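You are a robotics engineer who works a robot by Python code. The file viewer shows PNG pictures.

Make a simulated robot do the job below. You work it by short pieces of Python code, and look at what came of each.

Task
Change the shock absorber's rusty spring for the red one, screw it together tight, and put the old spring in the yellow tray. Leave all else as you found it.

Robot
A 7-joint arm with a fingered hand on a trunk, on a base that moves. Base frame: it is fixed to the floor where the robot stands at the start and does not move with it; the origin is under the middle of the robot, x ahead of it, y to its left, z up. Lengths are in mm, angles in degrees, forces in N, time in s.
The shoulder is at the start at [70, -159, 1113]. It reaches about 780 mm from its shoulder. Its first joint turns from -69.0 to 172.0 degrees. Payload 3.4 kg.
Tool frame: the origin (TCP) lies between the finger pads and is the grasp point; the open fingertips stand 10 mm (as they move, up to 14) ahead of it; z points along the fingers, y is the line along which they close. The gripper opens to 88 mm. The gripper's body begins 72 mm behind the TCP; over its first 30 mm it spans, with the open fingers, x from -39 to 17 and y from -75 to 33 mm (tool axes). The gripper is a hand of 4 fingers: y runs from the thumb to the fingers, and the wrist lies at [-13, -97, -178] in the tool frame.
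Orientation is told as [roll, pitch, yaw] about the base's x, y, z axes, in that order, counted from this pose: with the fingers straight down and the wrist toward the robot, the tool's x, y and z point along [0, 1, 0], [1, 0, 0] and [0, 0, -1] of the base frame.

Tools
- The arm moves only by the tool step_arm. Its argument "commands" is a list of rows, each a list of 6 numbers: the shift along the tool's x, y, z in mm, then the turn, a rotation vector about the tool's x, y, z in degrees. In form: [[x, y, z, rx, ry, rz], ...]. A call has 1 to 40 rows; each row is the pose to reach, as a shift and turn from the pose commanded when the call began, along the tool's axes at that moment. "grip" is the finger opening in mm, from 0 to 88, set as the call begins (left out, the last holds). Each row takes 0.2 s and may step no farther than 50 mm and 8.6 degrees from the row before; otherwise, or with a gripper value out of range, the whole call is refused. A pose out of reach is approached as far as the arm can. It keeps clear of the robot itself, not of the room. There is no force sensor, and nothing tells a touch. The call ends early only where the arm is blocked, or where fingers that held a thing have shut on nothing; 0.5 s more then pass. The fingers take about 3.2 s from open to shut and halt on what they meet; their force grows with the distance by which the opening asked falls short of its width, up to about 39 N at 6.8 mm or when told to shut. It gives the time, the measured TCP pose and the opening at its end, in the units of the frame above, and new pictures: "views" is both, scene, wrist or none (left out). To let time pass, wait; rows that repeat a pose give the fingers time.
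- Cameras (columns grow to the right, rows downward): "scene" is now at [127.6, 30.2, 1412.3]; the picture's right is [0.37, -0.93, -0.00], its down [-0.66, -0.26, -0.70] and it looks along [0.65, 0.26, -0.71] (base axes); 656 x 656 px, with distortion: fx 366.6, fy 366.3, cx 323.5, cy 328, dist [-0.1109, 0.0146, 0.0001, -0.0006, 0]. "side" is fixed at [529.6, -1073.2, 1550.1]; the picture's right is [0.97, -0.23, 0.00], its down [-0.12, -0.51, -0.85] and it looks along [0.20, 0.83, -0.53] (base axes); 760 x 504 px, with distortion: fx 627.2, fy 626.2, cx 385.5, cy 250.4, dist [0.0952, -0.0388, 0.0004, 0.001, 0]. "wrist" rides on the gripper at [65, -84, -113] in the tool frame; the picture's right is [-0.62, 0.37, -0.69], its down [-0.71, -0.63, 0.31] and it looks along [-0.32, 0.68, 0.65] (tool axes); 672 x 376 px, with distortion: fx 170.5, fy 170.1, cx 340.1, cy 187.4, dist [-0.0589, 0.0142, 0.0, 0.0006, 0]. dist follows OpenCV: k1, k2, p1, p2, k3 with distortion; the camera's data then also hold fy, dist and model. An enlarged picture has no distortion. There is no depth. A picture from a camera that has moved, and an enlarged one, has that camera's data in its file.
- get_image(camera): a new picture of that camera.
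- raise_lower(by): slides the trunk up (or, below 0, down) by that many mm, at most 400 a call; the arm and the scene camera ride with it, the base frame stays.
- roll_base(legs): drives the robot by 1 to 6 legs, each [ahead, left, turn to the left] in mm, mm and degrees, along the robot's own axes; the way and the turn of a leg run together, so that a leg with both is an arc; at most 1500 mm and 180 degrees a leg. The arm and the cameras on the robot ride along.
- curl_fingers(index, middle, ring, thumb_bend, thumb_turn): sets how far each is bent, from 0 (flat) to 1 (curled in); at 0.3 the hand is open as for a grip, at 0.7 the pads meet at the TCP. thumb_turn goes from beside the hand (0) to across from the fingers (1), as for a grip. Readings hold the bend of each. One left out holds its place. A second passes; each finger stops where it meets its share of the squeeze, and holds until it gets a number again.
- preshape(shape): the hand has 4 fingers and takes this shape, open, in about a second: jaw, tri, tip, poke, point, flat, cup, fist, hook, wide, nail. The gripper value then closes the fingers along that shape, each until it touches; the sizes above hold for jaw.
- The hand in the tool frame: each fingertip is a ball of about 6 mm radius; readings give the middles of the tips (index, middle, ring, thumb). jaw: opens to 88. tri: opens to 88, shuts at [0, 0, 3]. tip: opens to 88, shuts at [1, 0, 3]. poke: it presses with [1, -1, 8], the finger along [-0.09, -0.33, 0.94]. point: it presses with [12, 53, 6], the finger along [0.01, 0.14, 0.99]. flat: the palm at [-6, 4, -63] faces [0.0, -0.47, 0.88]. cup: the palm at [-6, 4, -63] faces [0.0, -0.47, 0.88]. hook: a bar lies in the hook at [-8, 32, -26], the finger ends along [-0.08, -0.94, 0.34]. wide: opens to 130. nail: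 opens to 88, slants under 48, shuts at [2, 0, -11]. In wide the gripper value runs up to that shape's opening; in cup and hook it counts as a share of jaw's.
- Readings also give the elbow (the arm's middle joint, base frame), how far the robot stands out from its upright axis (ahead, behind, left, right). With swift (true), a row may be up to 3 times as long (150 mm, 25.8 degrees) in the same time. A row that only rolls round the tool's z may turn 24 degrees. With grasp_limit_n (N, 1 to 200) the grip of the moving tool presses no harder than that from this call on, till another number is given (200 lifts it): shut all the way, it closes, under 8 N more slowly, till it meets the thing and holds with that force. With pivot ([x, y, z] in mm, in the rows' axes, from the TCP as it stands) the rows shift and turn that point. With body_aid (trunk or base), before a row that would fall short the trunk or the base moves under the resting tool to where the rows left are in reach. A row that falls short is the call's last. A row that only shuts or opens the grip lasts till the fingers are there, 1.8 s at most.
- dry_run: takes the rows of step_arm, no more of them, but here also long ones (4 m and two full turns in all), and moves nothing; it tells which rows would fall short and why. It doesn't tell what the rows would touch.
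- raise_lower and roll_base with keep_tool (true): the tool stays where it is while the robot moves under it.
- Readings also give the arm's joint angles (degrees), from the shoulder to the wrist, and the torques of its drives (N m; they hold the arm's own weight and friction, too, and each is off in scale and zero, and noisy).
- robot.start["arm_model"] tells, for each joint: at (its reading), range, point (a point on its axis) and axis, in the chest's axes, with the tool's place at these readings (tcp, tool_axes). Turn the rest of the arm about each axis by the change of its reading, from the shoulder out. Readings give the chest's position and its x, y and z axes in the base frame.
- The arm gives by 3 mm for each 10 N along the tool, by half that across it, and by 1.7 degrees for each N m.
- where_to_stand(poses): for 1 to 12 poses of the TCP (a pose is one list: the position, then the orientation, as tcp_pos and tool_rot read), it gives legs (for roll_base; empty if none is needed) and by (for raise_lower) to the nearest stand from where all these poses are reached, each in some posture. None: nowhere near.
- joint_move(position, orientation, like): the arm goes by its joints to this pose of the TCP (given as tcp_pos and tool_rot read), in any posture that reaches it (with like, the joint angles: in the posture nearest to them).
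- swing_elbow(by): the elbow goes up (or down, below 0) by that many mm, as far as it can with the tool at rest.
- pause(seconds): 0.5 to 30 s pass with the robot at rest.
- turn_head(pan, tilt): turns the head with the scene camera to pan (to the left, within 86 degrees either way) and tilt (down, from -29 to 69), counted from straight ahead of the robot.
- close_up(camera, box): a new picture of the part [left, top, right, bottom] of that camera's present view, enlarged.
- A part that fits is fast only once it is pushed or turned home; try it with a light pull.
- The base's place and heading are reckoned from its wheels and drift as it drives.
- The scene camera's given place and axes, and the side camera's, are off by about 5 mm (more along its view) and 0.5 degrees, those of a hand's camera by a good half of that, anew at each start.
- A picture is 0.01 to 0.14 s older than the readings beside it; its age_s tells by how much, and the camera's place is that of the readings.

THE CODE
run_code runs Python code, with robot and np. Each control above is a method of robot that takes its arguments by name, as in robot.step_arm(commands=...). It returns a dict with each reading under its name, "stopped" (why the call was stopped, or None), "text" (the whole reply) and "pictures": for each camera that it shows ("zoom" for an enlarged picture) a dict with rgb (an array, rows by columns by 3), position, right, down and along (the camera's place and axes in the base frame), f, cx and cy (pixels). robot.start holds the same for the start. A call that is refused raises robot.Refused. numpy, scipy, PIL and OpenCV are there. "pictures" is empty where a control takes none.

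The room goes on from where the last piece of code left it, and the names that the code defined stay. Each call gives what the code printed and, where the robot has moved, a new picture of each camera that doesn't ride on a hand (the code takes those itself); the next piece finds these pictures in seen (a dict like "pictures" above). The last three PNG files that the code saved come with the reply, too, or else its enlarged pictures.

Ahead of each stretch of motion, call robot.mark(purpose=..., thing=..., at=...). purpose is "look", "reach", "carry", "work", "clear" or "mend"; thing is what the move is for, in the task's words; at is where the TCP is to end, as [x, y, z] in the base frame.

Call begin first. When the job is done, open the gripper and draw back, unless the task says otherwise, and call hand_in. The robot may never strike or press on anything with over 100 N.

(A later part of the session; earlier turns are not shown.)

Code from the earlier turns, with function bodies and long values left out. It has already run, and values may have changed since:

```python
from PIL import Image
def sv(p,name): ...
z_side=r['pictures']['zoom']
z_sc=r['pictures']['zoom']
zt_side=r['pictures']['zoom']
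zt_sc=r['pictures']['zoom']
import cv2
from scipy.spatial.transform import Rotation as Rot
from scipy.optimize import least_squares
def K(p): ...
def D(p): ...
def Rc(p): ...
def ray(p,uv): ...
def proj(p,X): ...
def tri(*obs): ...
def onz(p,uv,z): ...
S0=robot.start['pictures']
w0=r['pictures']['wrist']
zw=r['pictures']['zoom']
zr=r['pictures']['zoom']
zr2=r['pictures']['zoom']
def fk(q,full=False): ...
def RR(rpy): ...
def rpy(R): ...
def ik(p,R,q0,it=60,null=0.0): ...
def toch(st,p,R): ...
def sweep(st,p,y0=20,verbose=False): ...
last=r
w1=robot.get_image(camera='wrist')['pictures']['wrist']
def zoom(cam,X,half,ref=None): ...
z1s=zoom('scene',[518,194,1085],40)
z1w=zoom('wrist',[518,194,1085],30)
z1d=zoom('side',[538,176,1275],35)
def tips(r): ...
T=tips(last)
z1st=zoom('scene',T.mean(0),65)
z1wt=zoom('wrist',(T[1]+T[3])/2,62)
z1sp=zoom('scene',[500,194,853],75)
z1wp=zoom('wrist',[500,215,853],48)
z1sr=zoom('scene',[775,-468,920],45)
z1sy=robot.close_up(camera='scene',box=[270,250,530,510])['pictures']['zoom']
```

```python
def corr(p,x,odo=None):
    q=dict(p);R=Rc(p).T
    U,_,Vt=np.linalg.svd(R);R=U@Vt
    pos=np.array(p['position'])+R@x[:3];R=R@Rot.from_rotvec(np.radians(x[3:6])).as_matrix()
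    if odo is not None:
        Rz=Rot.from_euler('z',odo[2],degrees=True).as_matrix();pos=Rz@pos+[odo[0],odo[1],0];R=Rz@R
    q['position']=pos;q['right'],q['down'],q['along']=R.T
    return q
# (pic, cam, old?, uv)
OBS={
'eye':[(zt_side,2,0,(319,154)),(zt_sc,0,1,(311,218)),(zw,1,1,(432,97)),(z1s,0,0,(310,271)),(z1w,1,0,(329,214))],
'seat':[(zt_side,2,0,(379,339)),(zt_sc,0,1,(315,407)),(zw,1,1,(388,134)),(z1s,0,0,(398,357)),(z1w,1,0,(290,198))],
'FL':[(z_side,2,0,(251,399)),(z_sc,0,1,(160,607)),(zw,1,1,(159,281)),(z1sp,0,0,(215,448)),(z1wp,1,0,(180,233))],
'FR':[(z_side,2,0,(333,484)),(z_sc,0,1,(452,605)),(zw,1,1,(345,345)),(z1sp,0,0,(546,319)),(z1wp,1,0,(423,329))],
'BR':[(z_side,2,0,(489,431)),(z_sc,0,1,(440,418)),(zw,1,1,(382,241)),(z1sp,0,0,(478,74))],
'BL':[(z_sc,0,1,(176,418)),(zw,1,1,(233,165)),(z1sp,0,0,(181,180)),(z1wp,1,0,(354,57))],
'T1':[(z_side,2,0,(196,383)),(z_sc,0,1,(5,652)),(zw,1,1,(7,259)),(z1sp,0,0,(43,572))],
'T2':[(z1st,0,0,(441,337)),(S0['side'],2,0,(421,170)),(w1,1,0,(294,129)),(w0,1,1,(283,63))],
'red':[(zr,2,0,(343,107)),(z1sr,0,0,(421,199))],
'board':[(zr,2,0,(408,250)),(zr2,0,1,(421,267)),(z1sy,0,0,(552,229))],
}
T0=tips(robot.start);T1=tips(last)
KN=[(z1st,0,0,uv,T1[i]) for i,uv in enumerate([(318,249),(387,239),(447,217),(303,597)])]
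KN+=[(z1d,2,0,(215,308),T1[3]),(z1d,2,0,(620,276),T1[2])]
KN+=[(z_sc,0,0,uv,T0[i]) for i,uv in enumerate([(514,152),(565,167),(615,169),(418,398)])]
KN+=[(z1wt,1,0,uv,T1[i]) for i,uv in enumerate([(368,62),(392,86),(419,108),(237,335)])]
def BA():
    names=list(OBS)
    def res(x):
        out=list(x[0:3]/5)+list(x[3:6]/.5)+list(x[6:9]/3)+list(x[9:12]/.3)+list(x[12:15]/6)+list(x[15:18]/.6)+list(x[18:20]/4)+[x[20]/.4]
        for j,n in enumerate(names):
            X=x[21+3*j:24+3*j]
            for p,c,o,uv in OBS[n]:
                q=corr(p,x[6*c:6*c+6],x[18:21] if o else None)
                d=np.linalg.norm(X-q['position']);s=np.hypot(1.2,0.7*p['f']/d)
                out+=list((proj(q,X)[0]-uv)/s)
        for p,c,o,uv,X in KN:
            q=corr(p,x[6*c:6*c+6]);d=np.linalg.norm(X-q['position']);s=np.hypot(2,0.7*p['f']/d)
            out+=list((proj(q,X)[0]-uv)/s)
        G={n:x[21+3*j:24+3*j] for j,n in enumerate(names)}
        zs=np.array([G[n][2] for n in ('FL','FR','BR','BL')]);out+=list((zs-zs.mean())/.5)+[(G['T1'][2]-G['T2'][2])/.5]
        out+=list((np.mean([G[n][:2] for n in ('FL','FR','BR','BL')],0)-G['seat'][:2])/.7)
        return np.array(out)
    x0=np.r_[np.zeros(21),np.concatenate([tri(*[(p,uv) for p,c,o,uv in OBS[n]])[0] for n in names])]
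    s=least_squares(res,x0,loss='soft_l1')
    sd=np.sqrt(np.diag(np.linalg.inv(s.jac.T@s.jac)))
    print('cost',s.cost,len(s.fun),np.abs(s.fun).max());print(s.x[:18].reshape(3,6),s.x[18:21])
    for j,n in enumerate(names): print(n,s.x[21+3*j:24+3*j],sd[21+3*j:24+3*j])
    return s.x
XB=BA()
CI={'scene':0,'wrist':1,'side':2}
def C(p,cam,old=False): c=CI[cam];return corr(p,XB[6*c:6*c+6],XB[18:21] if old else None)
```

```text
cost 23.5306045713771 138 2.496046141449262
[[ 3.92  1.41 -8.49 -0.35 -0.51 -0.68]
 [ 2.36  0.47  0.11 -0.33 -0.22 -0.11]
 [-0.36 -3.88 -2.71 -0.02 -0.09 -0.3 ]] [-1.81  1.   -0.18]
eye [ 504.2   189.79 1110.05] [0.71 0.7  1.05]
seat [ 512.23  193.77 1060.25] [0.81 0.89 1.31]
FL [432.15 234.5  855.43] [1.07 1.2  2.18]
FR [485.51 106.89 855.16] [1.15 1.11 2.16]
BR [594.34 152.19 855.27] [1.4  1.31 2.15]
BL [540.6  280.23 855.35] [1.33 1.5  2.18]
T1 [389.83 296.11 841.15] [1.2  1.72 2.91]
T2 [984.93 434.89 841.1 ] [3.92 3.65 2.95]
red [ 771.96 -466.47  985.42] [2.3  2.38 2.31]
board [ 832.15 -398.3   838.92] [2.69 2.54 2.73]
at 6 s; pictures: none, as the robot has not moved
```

```python
def circ(c,r,n=(0,0,1),N=72):
    n=np.array(n,float);n/=np.linalg.norm(n);a=np.cross(n,[0,0,1.] if abs(n[2])<.9 else [1.,0,0]);a/=np.linalg.norm(a);b=np.cross(n,a)
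    t=np.linspace(0,2*np.pi,N,endpoint=False);return np.array(c,float)+r*(np.outer(np.cos(t),a)+np.outer(np.sin(t),b))
def ov(p,curves,name=None):
    im=np.ascontiguousarray(p['rgb']).astype(np.uint8).copy()
    for cu in curves:
        for u,v in proj(p,cu):
            if 0<=u<im.shape[1] and 0<=v<im.shape[0]: cv2.circle(im,(int(round(u)),int(round(v))),1,(0,255,255),-1)
    if name: Image.fromarray(im).save(name)
    return im
def dirv(y): return np.array([np.cos(np.radians(y)),np.sin(np.radians(y)),0])
def cd(p,cu,uv):
    P=proj(p,cu);Q=np.roll(P,-1,0);d=Q-P;t=np.clip(((uv-P)*d).sum(1)/(d*d).sum(1),0,1);e=uv-(P+t[:,None]*d);i=np.argmin((e*e).sum(1))
    return np.linalg.norm(e[i])*np.sign(d[i,0]*e[i,1]-d[i,1]*e[i,0])
a_=C(zt_side,'side');b_=C(zt_sc,'scene',True);c_=C(z1s,'scene');d_=C(z1w,'wrist')
def model(x):
    X,Y,ze,yaw,re,we,rs,zr_,rr,zs,rse,zb=x
    return dict(f=circ([X,Y,ze]-dirv(yaw)*we/2,re,dirv(yaw)),b=circ([X,Y,ze]+dirv(yaw)*we/2,re,dirv(yaw)),st=circ([X,Y,zr_],rs),rt=circ([X,Y,zr_],rr),rb=circ([X,Y,zs],rr),s=circ([X,Y,zs],rse),sb=circ([X,Y,zb],rse))
E=[(b_,'f',[(219,218),(404,218),(311,145)]),(b_,'b',[(311,77)]),(b_,'st',[(314,396),(248,345)]),(b_,'rt',[(314,415),(222,355),(407,355)]),(b_,'rb',[(314,463)]),(b_,'s',[(160,408),(470,408),(315,508)]),(b_,'sb',[(315,546)]),
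(c_,'f',[(200,290),(420,250),(310,216),(270,329)]),(c_,'b',[(320,107),(230,130)]),(c_,'st',[(360,388),(449,315)]),(c_,'rt',[(360,417),(480,300)]),(c_,'rb',[(380,446),(499,335)]),(c_,'s',[(224,395),(440,201),(570,320),(360,517)]),(c_,'sb',[(380,540)]),
(a_,'f',[(286,120),(344,190),(303,88)]),(a_,'b',[(380,73),(421,170)]),(a_,'st',[(365,309)]),(a_,'rt',[(365,318),(444,288)]),(a_,'rb',[(370,363)]),(a_,'s',[(259,347),(499,330),(365,383)]),(a_,'sb',[(365,421)]),
(d_,'s',[(315,85),(161,212),(275,314)]),(d_,'b',[(446,167),(330,102)])]
def f(x):
    m=model(x);return [cd(p,m[k],np.array(uv,float)) for p,k,L in E for uv in L]
s=least_squares(f,[512.5,193.5,1110,23,16,20,12,1074,17,1060,29,1049]);print(s.x,np.abs(s.fun).max());MX=s.x
m=list(model(s.x).values())+[circ([s.x[0],s.x[1],z],r_) for z,r_ in [(911,30)]]
ov(a_,m,'a.png');ov(c_,m,'b.png');ov(C(z_side,'side'),m,'c.png');
```

```text
[ 512.86  193.55 1109.89   22.54   15.9    20.2    12.19 1072.94   16.99
 1060.96   28.99 1051.31] 3.311800249575575
at 6 s; pictures: a.png, b.png, c.png
```

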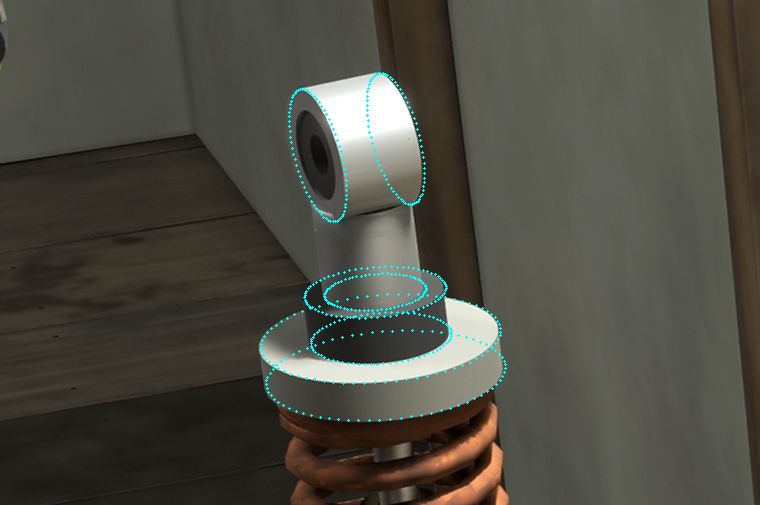

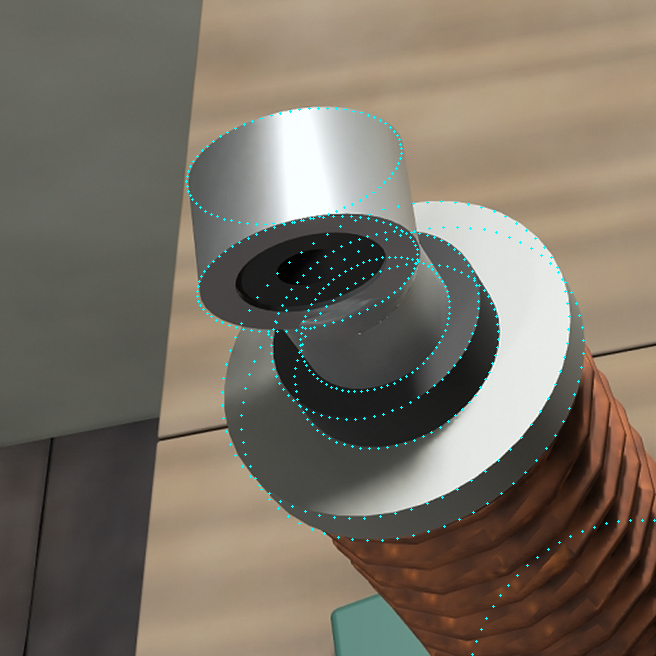

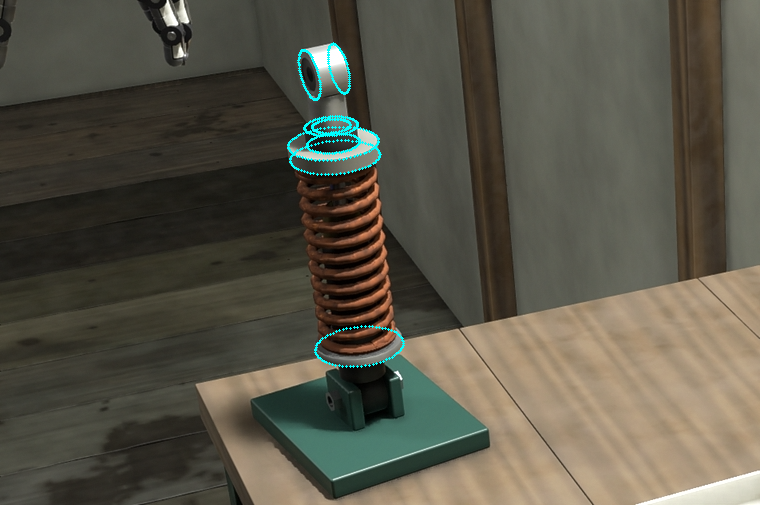

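```python
from scipy.spatial.transform import Slerp
AX=np.array([512.8,193.6])
CMD=[np.array(last['tcp_pos'],float),RR(last['tool_rot'])]
def rows_of(poses):
    return [list(CMD[1].T@(p-CMD[0]))+list(Rot.from_matrix(CMD[1].T@R).as_rotvec(degrees=True)) for p,R in poses]
def show(r):
    print('t',r['time'],'tcp',r['tcp_pos'],r['tool_rot'],'w',r['width'],'stop',r['stopped'],'| cmd',CMD[0].round(1),rpy(CMD[1]).round(1))
    print('  q',r['joint angles'],'tau',r['joint torques'],'\n  tips',r['fingertips'],'chest',r['chest position'])
def go(poses,quiet=False,**kw):
    global last
    rows=[[float(v) for v in row] for row in rows_of(poses)]
    r=robot.step_arm(commands=rows,**kw);last=r
    CMD[0],CMD[1]=np.array(poses[-1][0],float),poses[-1][1]
    if not quiet or r['stopped']: show(r)
    if r['stopped']: print(r['text']); raise RuntimeError('stopped')
    return r
def path(wps,v=35,w=8,blend=0,ease=True,start=None):
    # polyline through (pos,R) with rounded corners, eased at both ends
    st=start or CMD
    Ps=[np.array(st[0],float)]+[np.array(p,float) for p,_ in wps];Rs=[st[1]]+[R for _,R in wps]
    T=[0]
    for i in range(1,len(Ps)):
        T.append(T[-1]+max(np.linalg.norm(Ps[i]-Ps[i-1])/v,np.degrees(Rot.from_matrix(Rs[i-1].T@Rs[i]).magnitude())/w,1e-3))
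    T=np.array(T);Ps=np.array(Ps);sl=Slerp(T,Rot.from_matrix(np.array(Rs)))
    lin=lambda t:np.array([np.interp(t,T,Ps[:,k]) for k in range(3)])
    def pos(t):
        for i in range(1,len(T)-1):
            b=min(blend/v,(T[i]-T[i-1])/2,(T[i+1]-T[i])/2)
            if b>0 and abs(t-T[i])<b:
                s=(t-T[i]+b)/(2*b);return (1-s)**2*lin(T[i]-b)+2*s*(1-s)*Ps[i]+s*s*lin(T[i]+b)
        return lin(t)
    n=1
    while True:
        sp=np.array([min(1,(k+1)/2.,(n-k)/3.) if ease else 1 for k in range(n)])
        if sp.sum()>=T[-1]-1e-9: break
        n+=1
    ts=np.minimum(np.cumsum(sp)/sp.sum()*T[-1],T[-1])
    return [(pos(t),sl(t).as_matrix()) for t in ts]
def Y(y): return RR([0,0,y])
def at(z,xy=None): xy=AX if xy is None else xy; return np.array([xy[0],xy[1],z],float)
def dry(poses): print(robot.dry_run(commands=[[float(v) for v in r] for r in rows_of(poses)])['text'])
dry([(at(1112),Y(22.5))]+[(at(1112),Y(22.5+15*k)) for k in range(1,13)])
robot.mark(purpose='reach',thing="shock absorber's top eye",at=list(at(1112)))
r=robot.preshape(shape='tri');show(r)
r=go(path([(at(1160),Y(22.5)),(at(1112),Y(22.5))],v=28,blend=30),grip=46)
def shots(X,hs=45,hw=45,hd=32,cur=None):
    out=[]
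    for cam,h,n in (('scene',hs,'a.png'),('wrist',hw,'b.png'),('side',hd,'c.png')):
        z=C(zoom(cam,X,h),cam);ov(z,cur or [],n);out.append(z)
    return out
Z=shots(at(1105),cur=[tips(last),model(MX)['f'][::3],model(MX)['s'][::3]])
```

```text
would fall short: row 13 (row 13: the arm would meet the robot's body; short by 0.0 mm and 73.0 degrees; another posture of the arm reaches the last pose; with body_aid the robot looks for a place from which the rows are in reach)
fingertips at the last pose, as now bent (base frame): [[470.0, 171.0, 1111.0], [463.0, 184.0, 1110.0], [458.0, 197.0, 1113.0], [559.0, 214.0, 1112.0]]
t 6.4 tcp [538.4, 176.7, 1265.0] [0.1, 0.0, 15.4] w 86.5 stop None | cmd [ 538.5  176.7 1265. ] [ 0.1  0.  15.4]
  q [169.5, 7.8, 57.2, 103.8, -49.3, -61.8, 72.7] tau [7.32, 2.5, 1.16, -5.73, -0.26, 0.13, 0.02] 
  tips [[6.6, 49.3, 1.8], [-7.0, 50.6, 3.0], [-21.1, -5.4, -41.3], [0.0, -50.4, 0.7]] chest [190.5, -9.5, 1207.6]
t 9.2 tcp [513.7, 195.5, 1114.8] [-0.1, 0.0, 22.5] w 45.2 stop None | cmd [ 512.8  193.6 1112. ] [ 0.   0.  22.5]
  q [151.7, 4.3, 62.0, 121.7, -81.4, -51.9, 103.2] tau [8.52, 2.48, 2.29, -4.57, -0.16, -0.18, 0.0] 
  tips [[7.3, 29.3, 3.5], [-7.3, 28.6, 4.5], [-20.8, -6.0, -45.8], [-0.3, -29.5, 1.8]] chest [190.7, -9.4, 1207.9]
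at 9 s; pictures: scene, side, a.png, b.png, c.png
```

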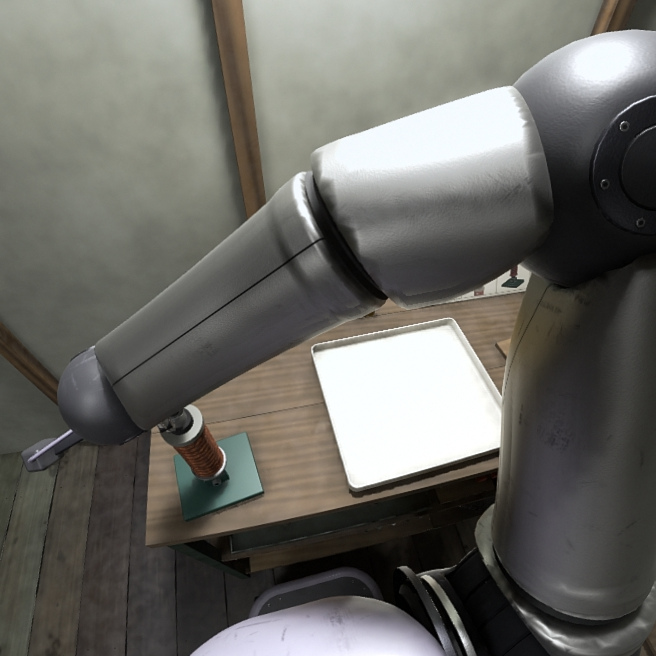

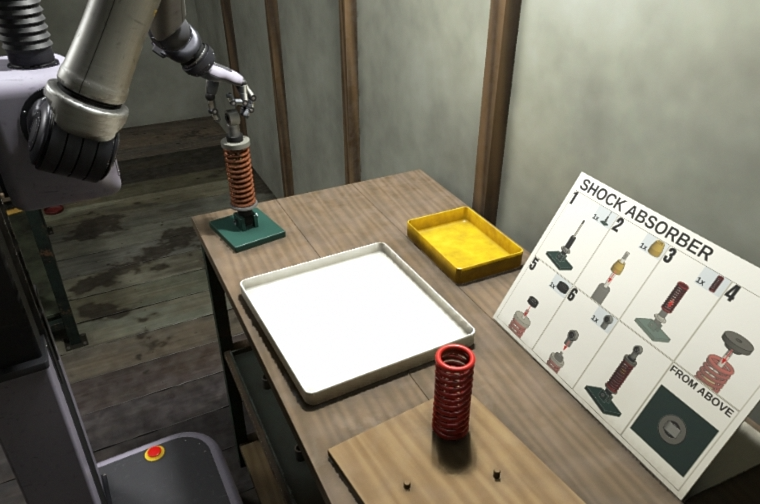

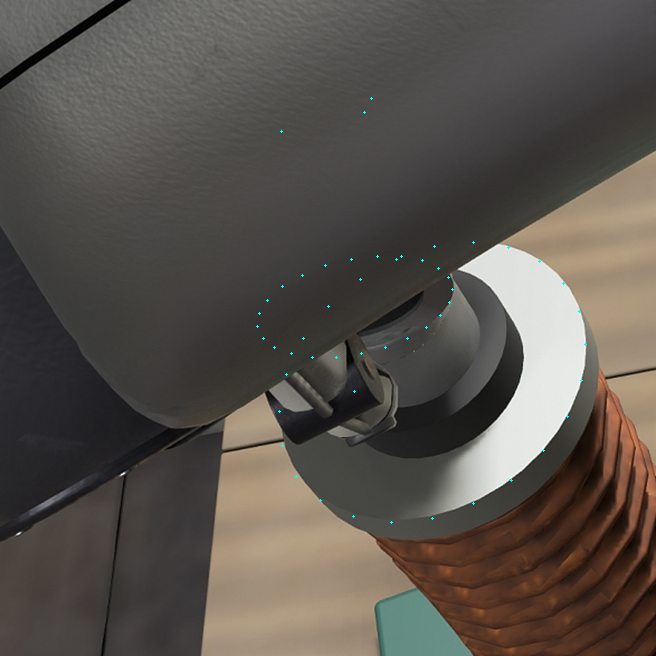

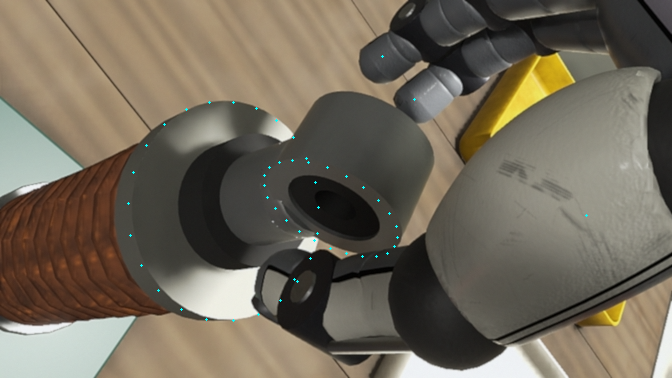

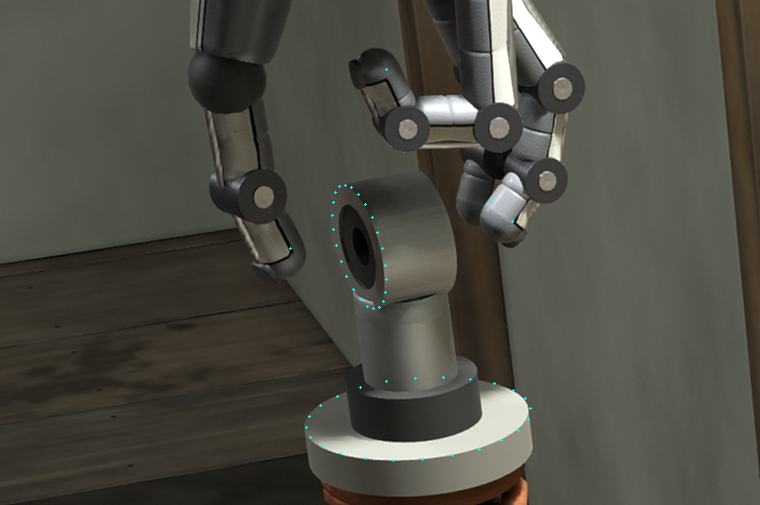

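```python
def rows_of(poses):
    out=[];prev=np.zeros(3)
    for p,R in poses:
        v=Rot.from_matrix(CMD[1].T@R).as_rotvec(degrees=True);n=np.linalg.norm(v)
        if n>1e-6:
            v2=v-360*v/n
            if np.linalg.norm(v2-prev)<np.linalg.norm(v-prev): v=v2
        prev=v;out.append(list(np.round(CMD[1].T@(p-CMD[0]),4))+list(np.round(v,4)))
    return out
dry([(at(1112),Y(22.5+15*k)) for k in range(1,15)])
dry([(at(1112),Y(22.5-15*k)) for k in range(1,8)])
rr=robot.get_image(camera='wrist');print(rr.keys())
def tcp_now():
    w=robot.get_image(camera='wrist')['pictures']['wrist']
    Rt=Rc(w).T@RWT.T;U,_,Vt=np.linalg.svd(Rt);Rt=U@Vt
    return np.array(w['position'])-Rt@PWT,Rt
Rs=RR(robot.start['tool_rot']);RWT=Rs.T@Rc(w0).T;PWT=Rs.T@(w0['position']-np.array(robot.start['tcp_pos']))
p,R=tcp_now();print(p,rpy(R),PWT)
```

```text
every row is in reach
fingertips at the last pose, as now bent (base frame): [[501.0, 167.0, 1110.0], [490.0, 176.0, 1109.0], [500.0, 212.0, 1159.0], [531.0, 218.0, 1111.0]]
every row is in reach
fingertips at the last pose, as now bent (base frame): [[524.0, 167.0, 1110.0], [510.0, 165.0, 1109.0], [492.0, 198.0, 1159.0], [509.0, 224.0, 1111.0]]
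dict_keys(['stopped', 'text', 'taken', 'pictures'])
[ 512.5   195.38 1115.19] [-0.04  0.07 22.63] [  65.24  -82.98 -112.86]
at 9 s; pictures: scene, side
```

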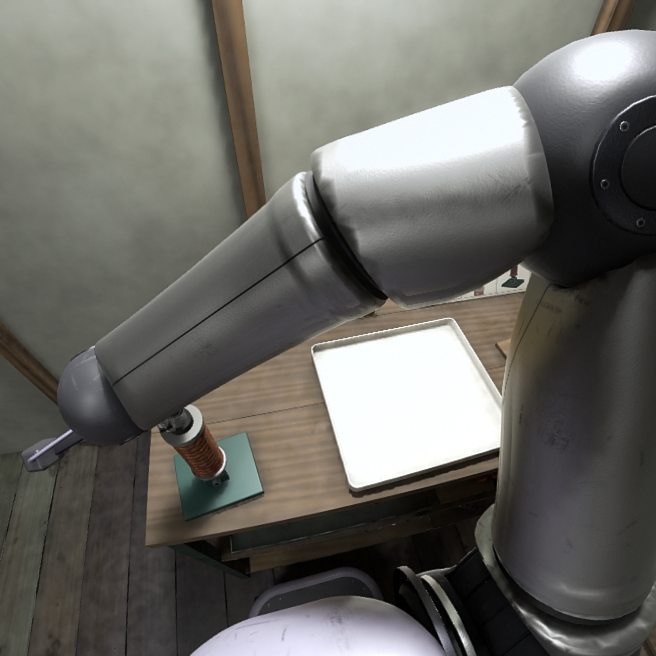

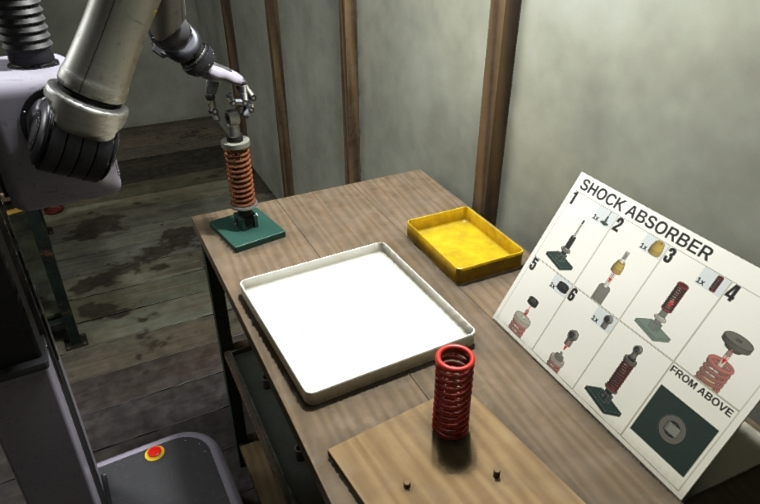

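```python
import re,json
def sync(n=10):
    rng=np.random.default_rng(1);Es=[];ft=np.array(last['fingertips'])
    for k in range(n):
        d=rng.uniform(-2,2,3)
        t=robot.dry_run(commands=[[float(v) for v in d]+[0,0,0]])['text']
        got=np.array(json.loads(re.search(r'base frame\): (\[\[.*\]\])',t).group(1)))
        Es.append(got-(CMD[0]+(ft+d)@CMD[1].T))
    Es=np.array(Es);e=Es.mean((0,1));print('sync',e,Es.mean(0).std(0));CMD[0]=CMD[0]+e
sync()
r=go([(at(1112),Y(22.5))]*6,grip=0,grasp_limit_n=200)
Z=shots(at(1105),cur=[tips(last),model(MX)['f'][::3],model(MX)['s'][::3]])
```

```text
sync [0.24 0.92 0.79] [0.27 0.28 0.29]
t 11.0 tcp [513.2, 193.4, 1112.8] [-0.1, 0.0, 22.5] w 13.8 stop None | cmd [ 512.8  193.6 1112. ] [ 0.   0.  22.5]
  q [151.8, 4.3, 61.9, 122.1, -81.6, -51.8, 103.5] tau [9.67, 2.62, 2.28, -4.04, -0.21, -0.03, 0.02] 
  tips [[8.8, 15.2, 3.7], [-7.0, 15.3, 2.8], [-20.8, -6.0, -45.8], [0.1, -12.7, 3.0]] chest [190.8, -9.5, 1207.9]
at 11 s; pictures: scene, side, a.png, b.png, c.png
```

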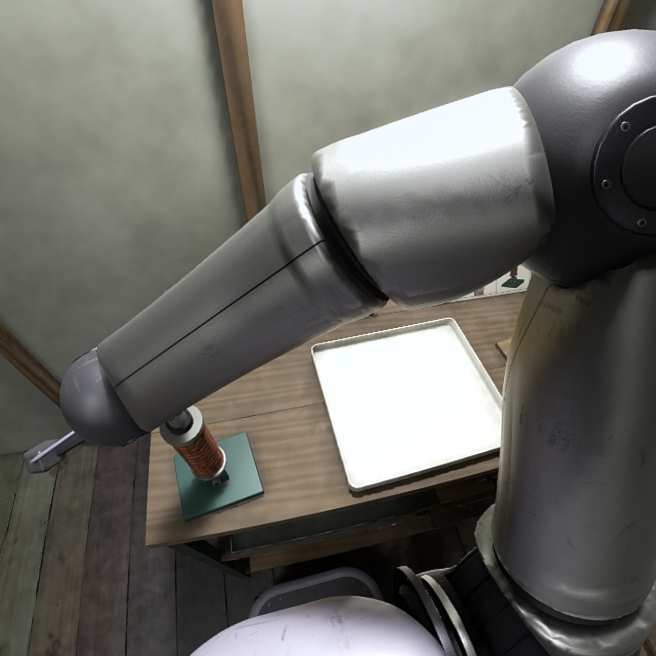

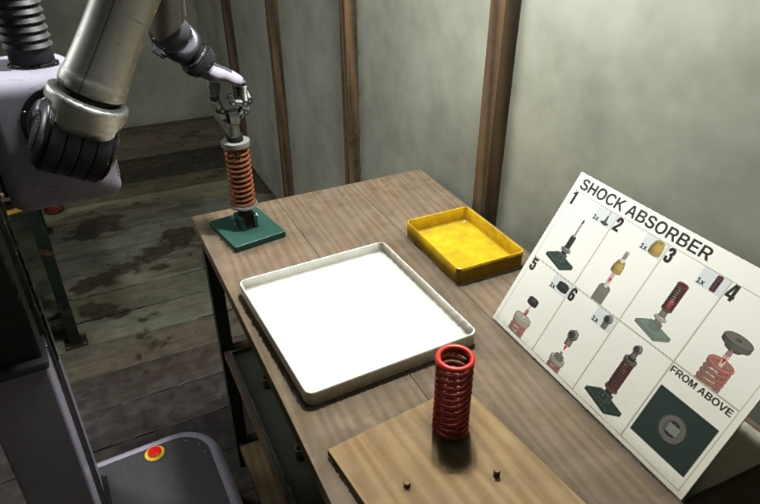

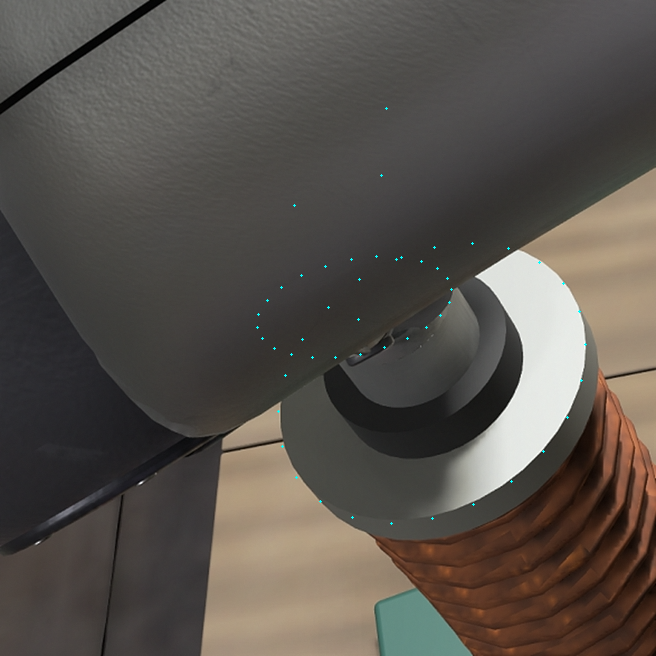

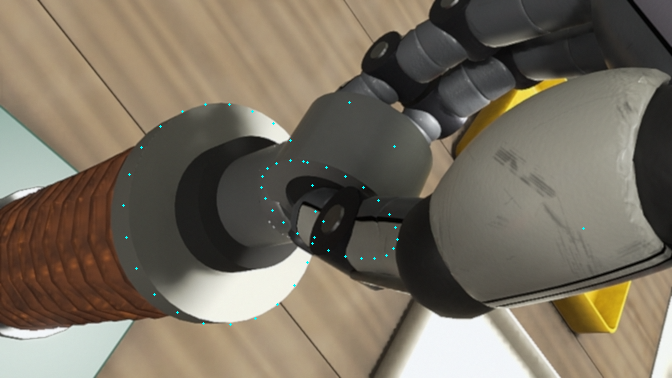

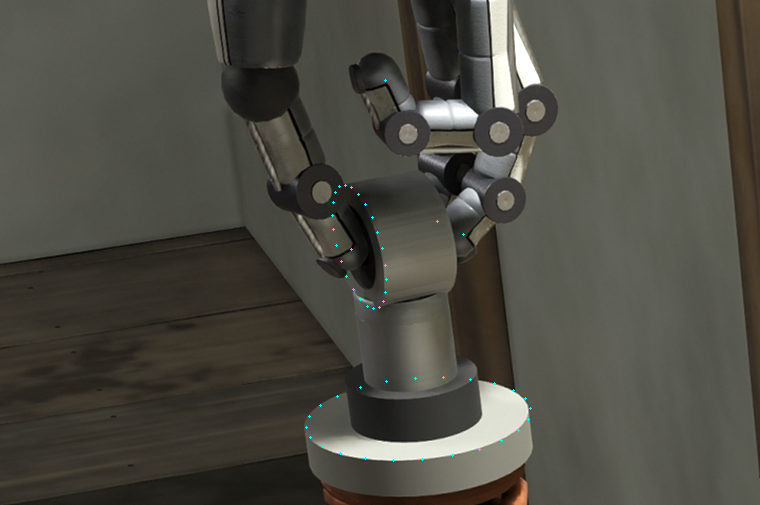

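```python
robot.mark(purpose='work',thing="shock absorber's top eye (unscrew)",at=list(at(1112)))
r=go([(at(1112),Y(22.5+a)) for a in (4,10,18,27,36,45)])
def eyem(z,yaw,xy=None):
    c=at(z,xy);return [circ(c-dirv(yaw)*10,16,dirv(yaw),24),circ(c+dirv(yaw)*10,16,dirv(yaw),24),circ(c-[0,0,37],12,N=24)]
Z=shots(at(1105),cur=[tips(last)]+eyem(1110,67.5))
```

```text
t 12.8 tcp [518.3, 192.2, 1110.6] [-0.3, -0.4, 66.9] w 10.9 stop None | cmd [ 512.8  193.6 1112. ] [ 0.   0.  67.5]
  q [140.3, 21.2, 61.6, 124.6, -84.9, -34.2, 53.1] tau [12.37, 1.46, 6.23, -4.53, 0.16, 1.92, 0.16] 
  tips [[5.6, 14.6, 3.3], [-9.5, 7.0, 1.6], [-20.8, -4.2, -54.2], [10.5, -8.3, 1.0]] chest [192.5, -10.3, 1207.0]
at 13 s; pictures: scene, side, a.png, b.png, c.png
```

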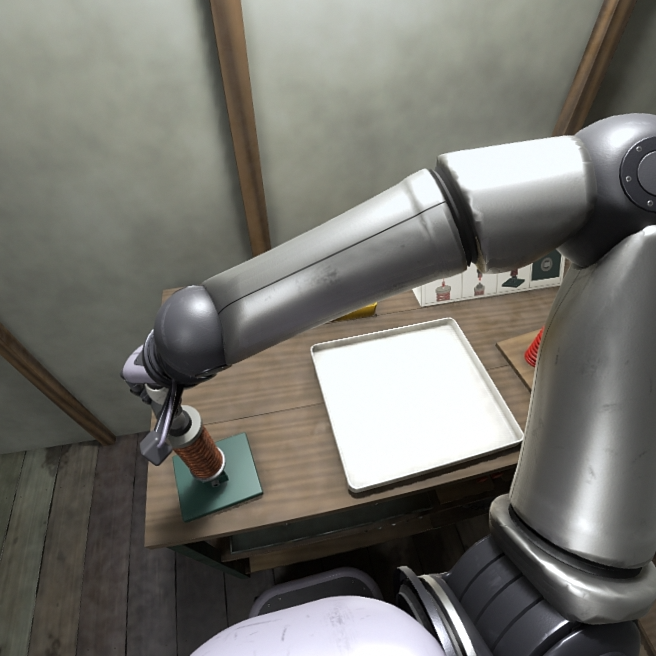

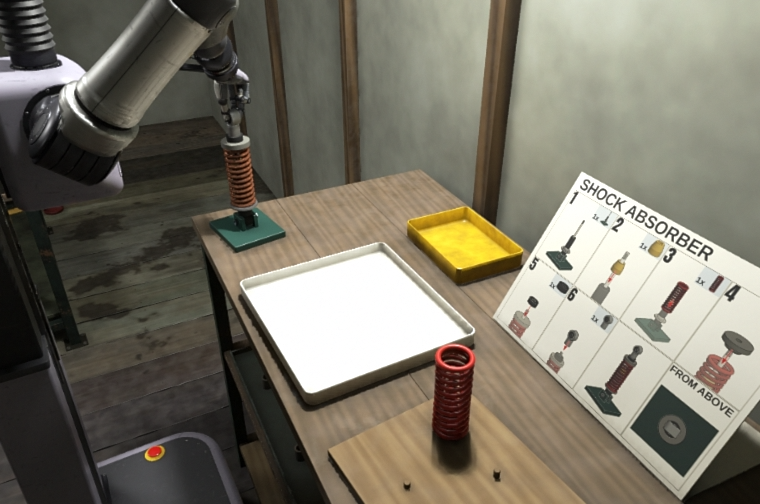

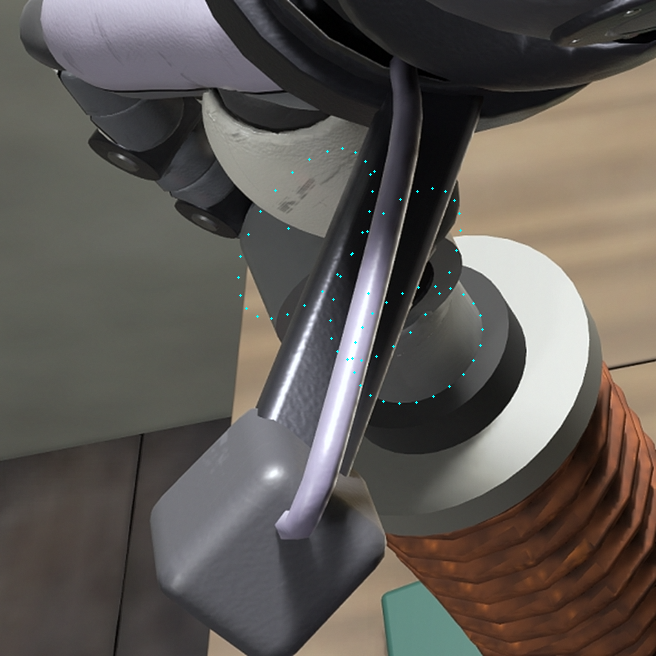

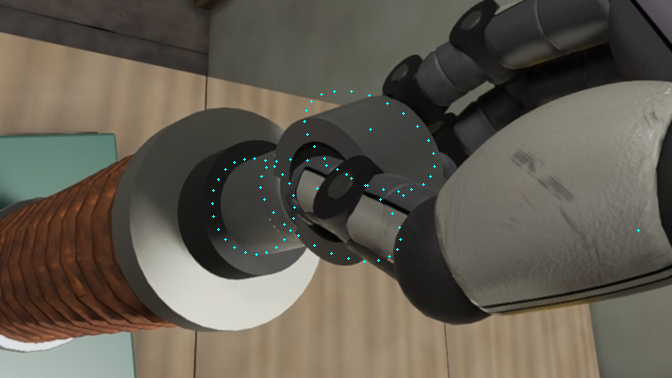

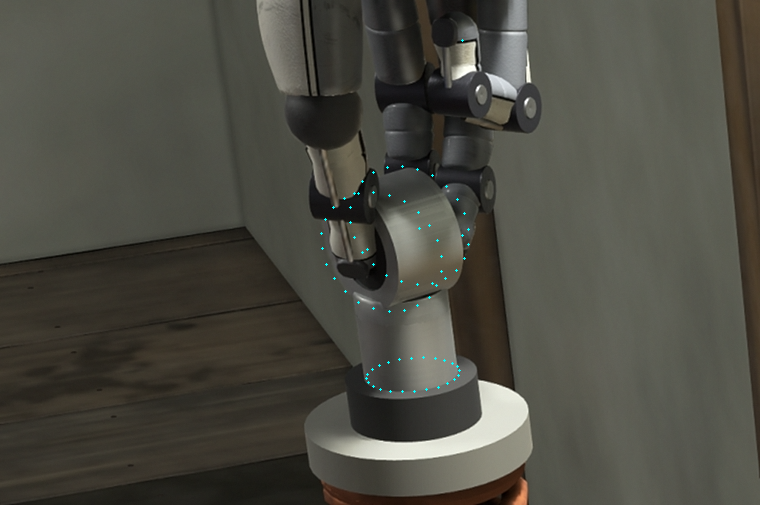

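```python
ims=[]
for yw in (22.5,30,37,44):
    a=ov(Z[2],eyem(1110,yw))[140:340,300:500];b=ov(Z[1],eyem(1110,yw))[80:280,255:455]
    ims.append(np.vstack([a,b]))
Image.fromarray(np.hstack(ims)).resize((1400,700)).save('a.png')
z=C(zoom('side',at(880),45),'side');ov(z,[[[432.15,234.5,855.4],[485.5,106.9,855.2],[594.3,152.2,855.3]]],'b.png');
print(last['text'])
```

```text
time: 12.8
tcp_pos: [518.3, 192.2, 1110.6]
tool_rot: [-0.3, -0.4, 66.9]
width: 10.9
shape: tri
bend: [0.63, 0.7, 1.0, 0.66, 0.94]
fingertips: [[5.6, 14.6, 3.3], [-9.5, 7.0, 1.6], [-20.8, -4.2, -54.2], [10.5, -8.3, 1.0]]
joint angles: [140.3, 21.2, 61.6, 124.6, -84.9, -34.2, 53.1]
joint torques: [12.37, 1.46, 6.23, -4.53, 0.16, 1.92, 0.16]
elbow: [498.5, -170.6, 1407.8]
joints allow a turn about the tool's z of: [100.0, -200.0]
trunk travel left (down, up): [-830.0, 10.0]
robot x, y, heading: [187.9, -8.7, 15.2]
stands out: [415.0, 258.0, 263.0, 306.0]
chest position: [192.5, -10.3, 1207.0]
chest axes: [[0.9647, 0.2634, -0.0021], [-0.2633, 0.9647, 0.002], [0.0026, -0.0013, 1.0]]
head pan, tilt: [-15.0, 49.9]
at 13 s; pictures: a.png, b.png
```

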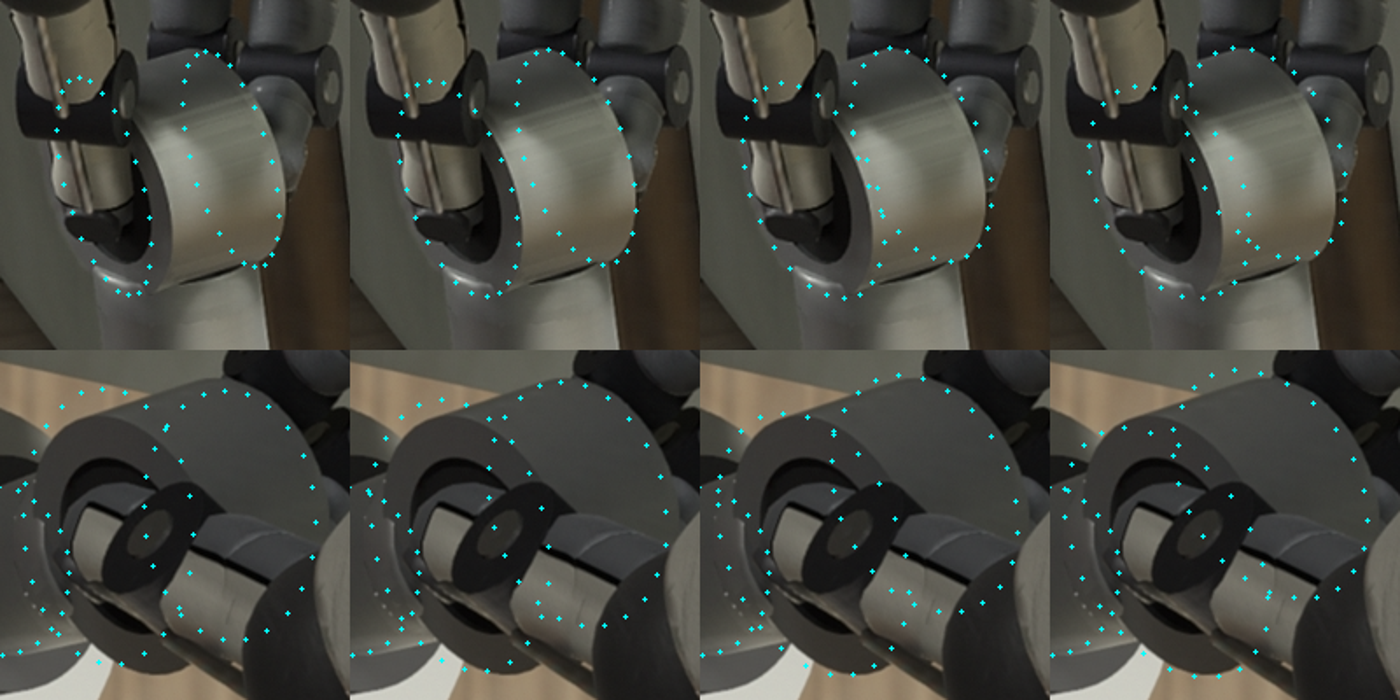

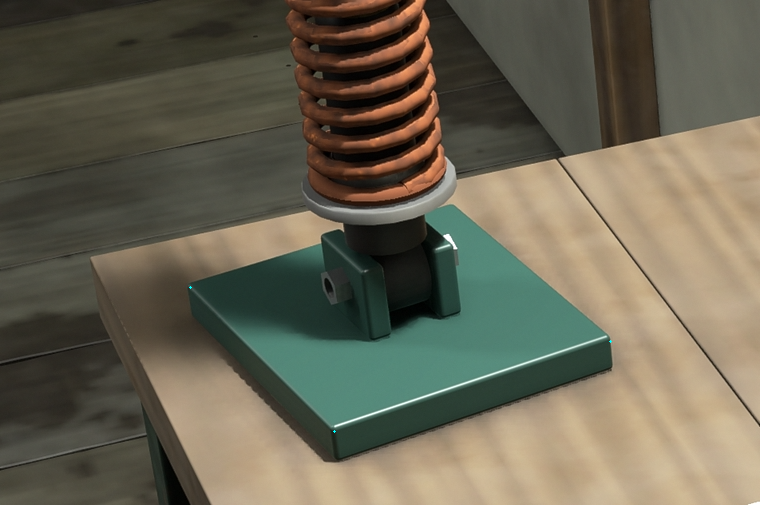

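```python
r=go([(at(1112),Y(67.5+a)) for a in (4,10,16,22)])
def yawcheck(yws,z=1110):
    global Z
    Z=shots(at(1105));ims=[]
    for yw in yws:
        row=[]
        for p in (Z[2],Z[1]):
            u,v=proj(p,at(z))[0].astype(int);u=np.clip(u,100,p['rgb'].shape[1]-100);v=np.clip(v,100,p['rgb'].shape[0]-100)
            row.append(ov(p,eyem(z,yw))[v-100:v+100,u-100:u+100])
        ims.append(np.vstack(row))
    Image.fromarray(np.hstack(ims)).resize((300*len(yws),600)).save('b.png')
yawcheck((45,60,75,90))
```

```text
t 14.1 tcp [510.4, 192.6, 1110.5] [0.2, -1.0, 89.5] w 9.8 stop None | cmd [ 512.8  193.6 1112. ] [ 0.   0.  89.5]
  q [126.9, 28.0, 69.5, 119.7, -69.2, -36.5, 11.9] tau [14.41, 1.21, 5.03, -6.16, -0.44, 0.45, -0.09] 
  tips [[8.6, 8.7, 1.6], [-5.9, 15.0, 2.9], [-20.8, -4.2, -54.2], [-8.6, -9.0, 1.5]] chest [189.6, -9.8, 1206.9]
at 14 s; pictures: scene, side, a.png, c.png, b.png
```

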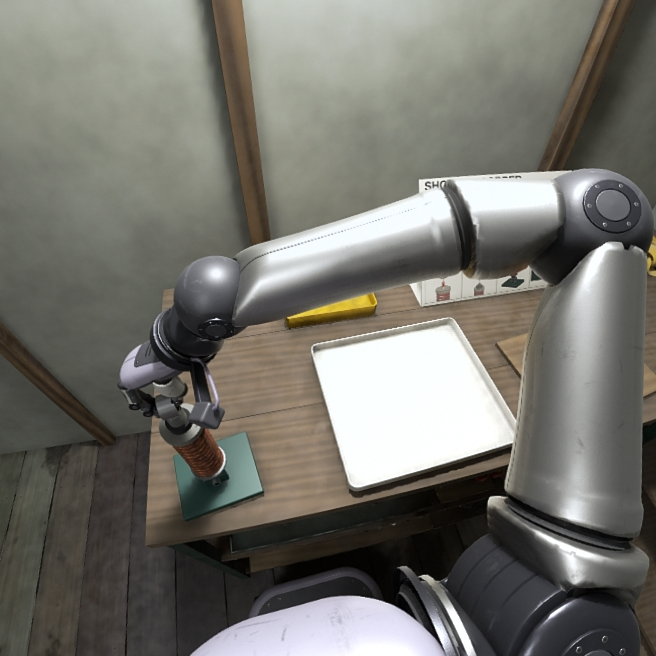

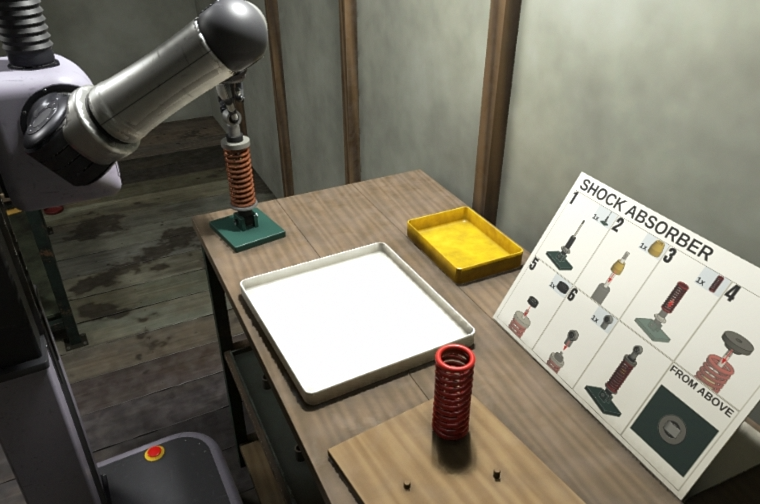

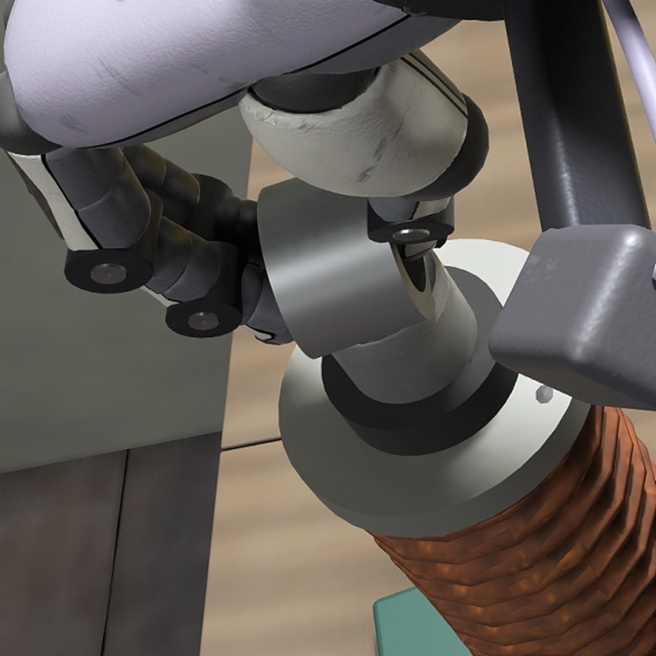

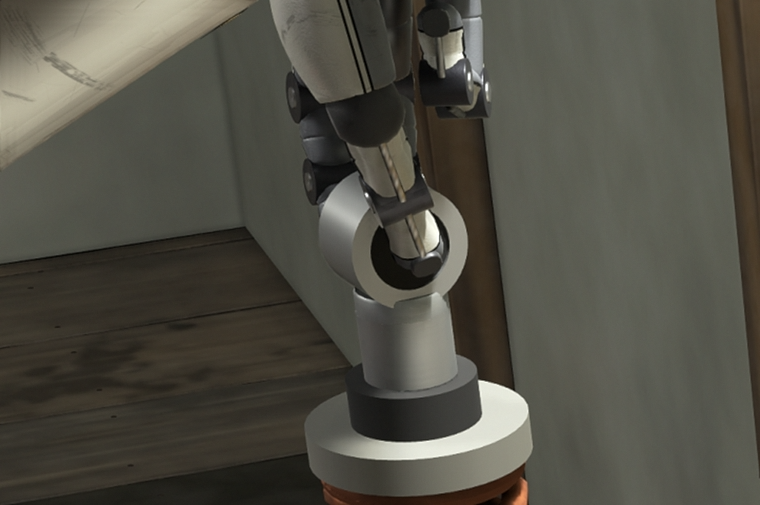

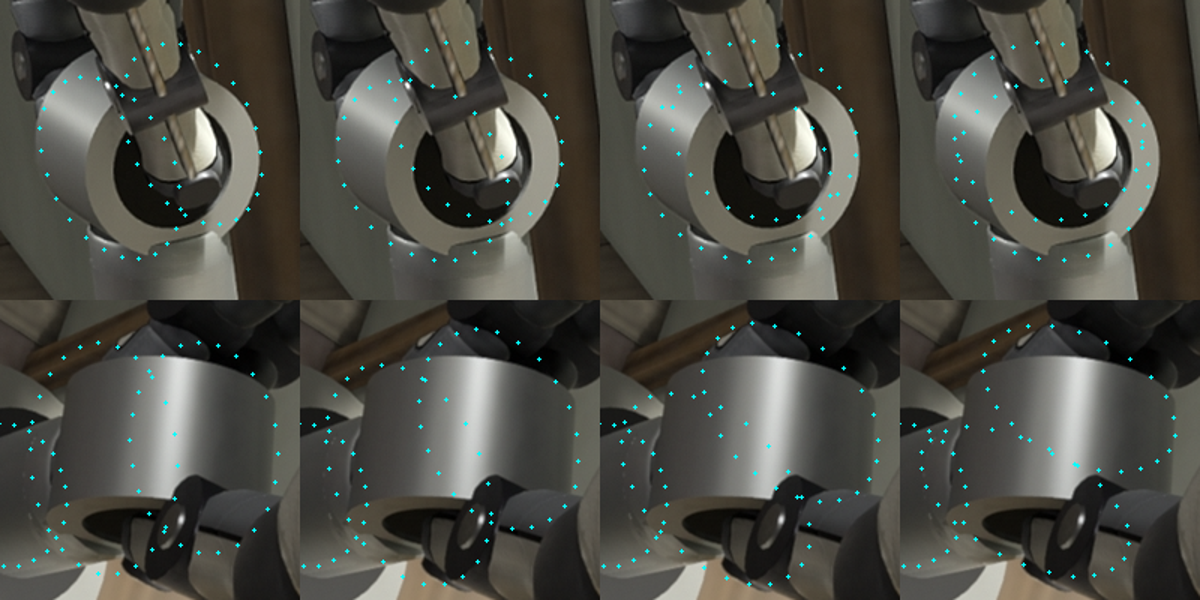

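```python
def roll(p,y0,y1,w=18):
    n=1
    while True:
        sp=np.array([min(1,(k+1)/2.,(n-k)/2.5) for k in range(n)])
        if sp.sum()*w>=abs(y1-y0): break
        n+=1
    return [(np.array(p,float),Y(y0+(y1-y0)*s)) for s in np.cumsum(sp)/sp.sum()]
r=go(roll(at(1112),89.5,202.5,14),grasp_limit_n=10)
Z=shots(at(1100),cur=[tips(last)]+eyem(1110,202.5))
```

```text
t 17.5 tcp [513.7, 194.6, 1111.8] [-0.2, -0.2, -157.8] w 14.1 stop None | cmd [ 512.8  193.6 1112. ] [   0.     0.  -157.5]
  q [103.4, 0.9, 88.1, 72.9, -41.9, -106.5, -109.0] tau [15.04, 0.56, 3.87, -0.14, 0.45, -0.1, 0.0] 
  tips [[6.9, 13.9, 2.7], [-8.8, 11.5, 3.2], [-20.2, -1.7, -56.0], [0.4, -11.0, 1.8]] chest [191.4, -8.6, 1206.8]
at 18 s; pictures: scene, side, a.png, b.png, c.png
```

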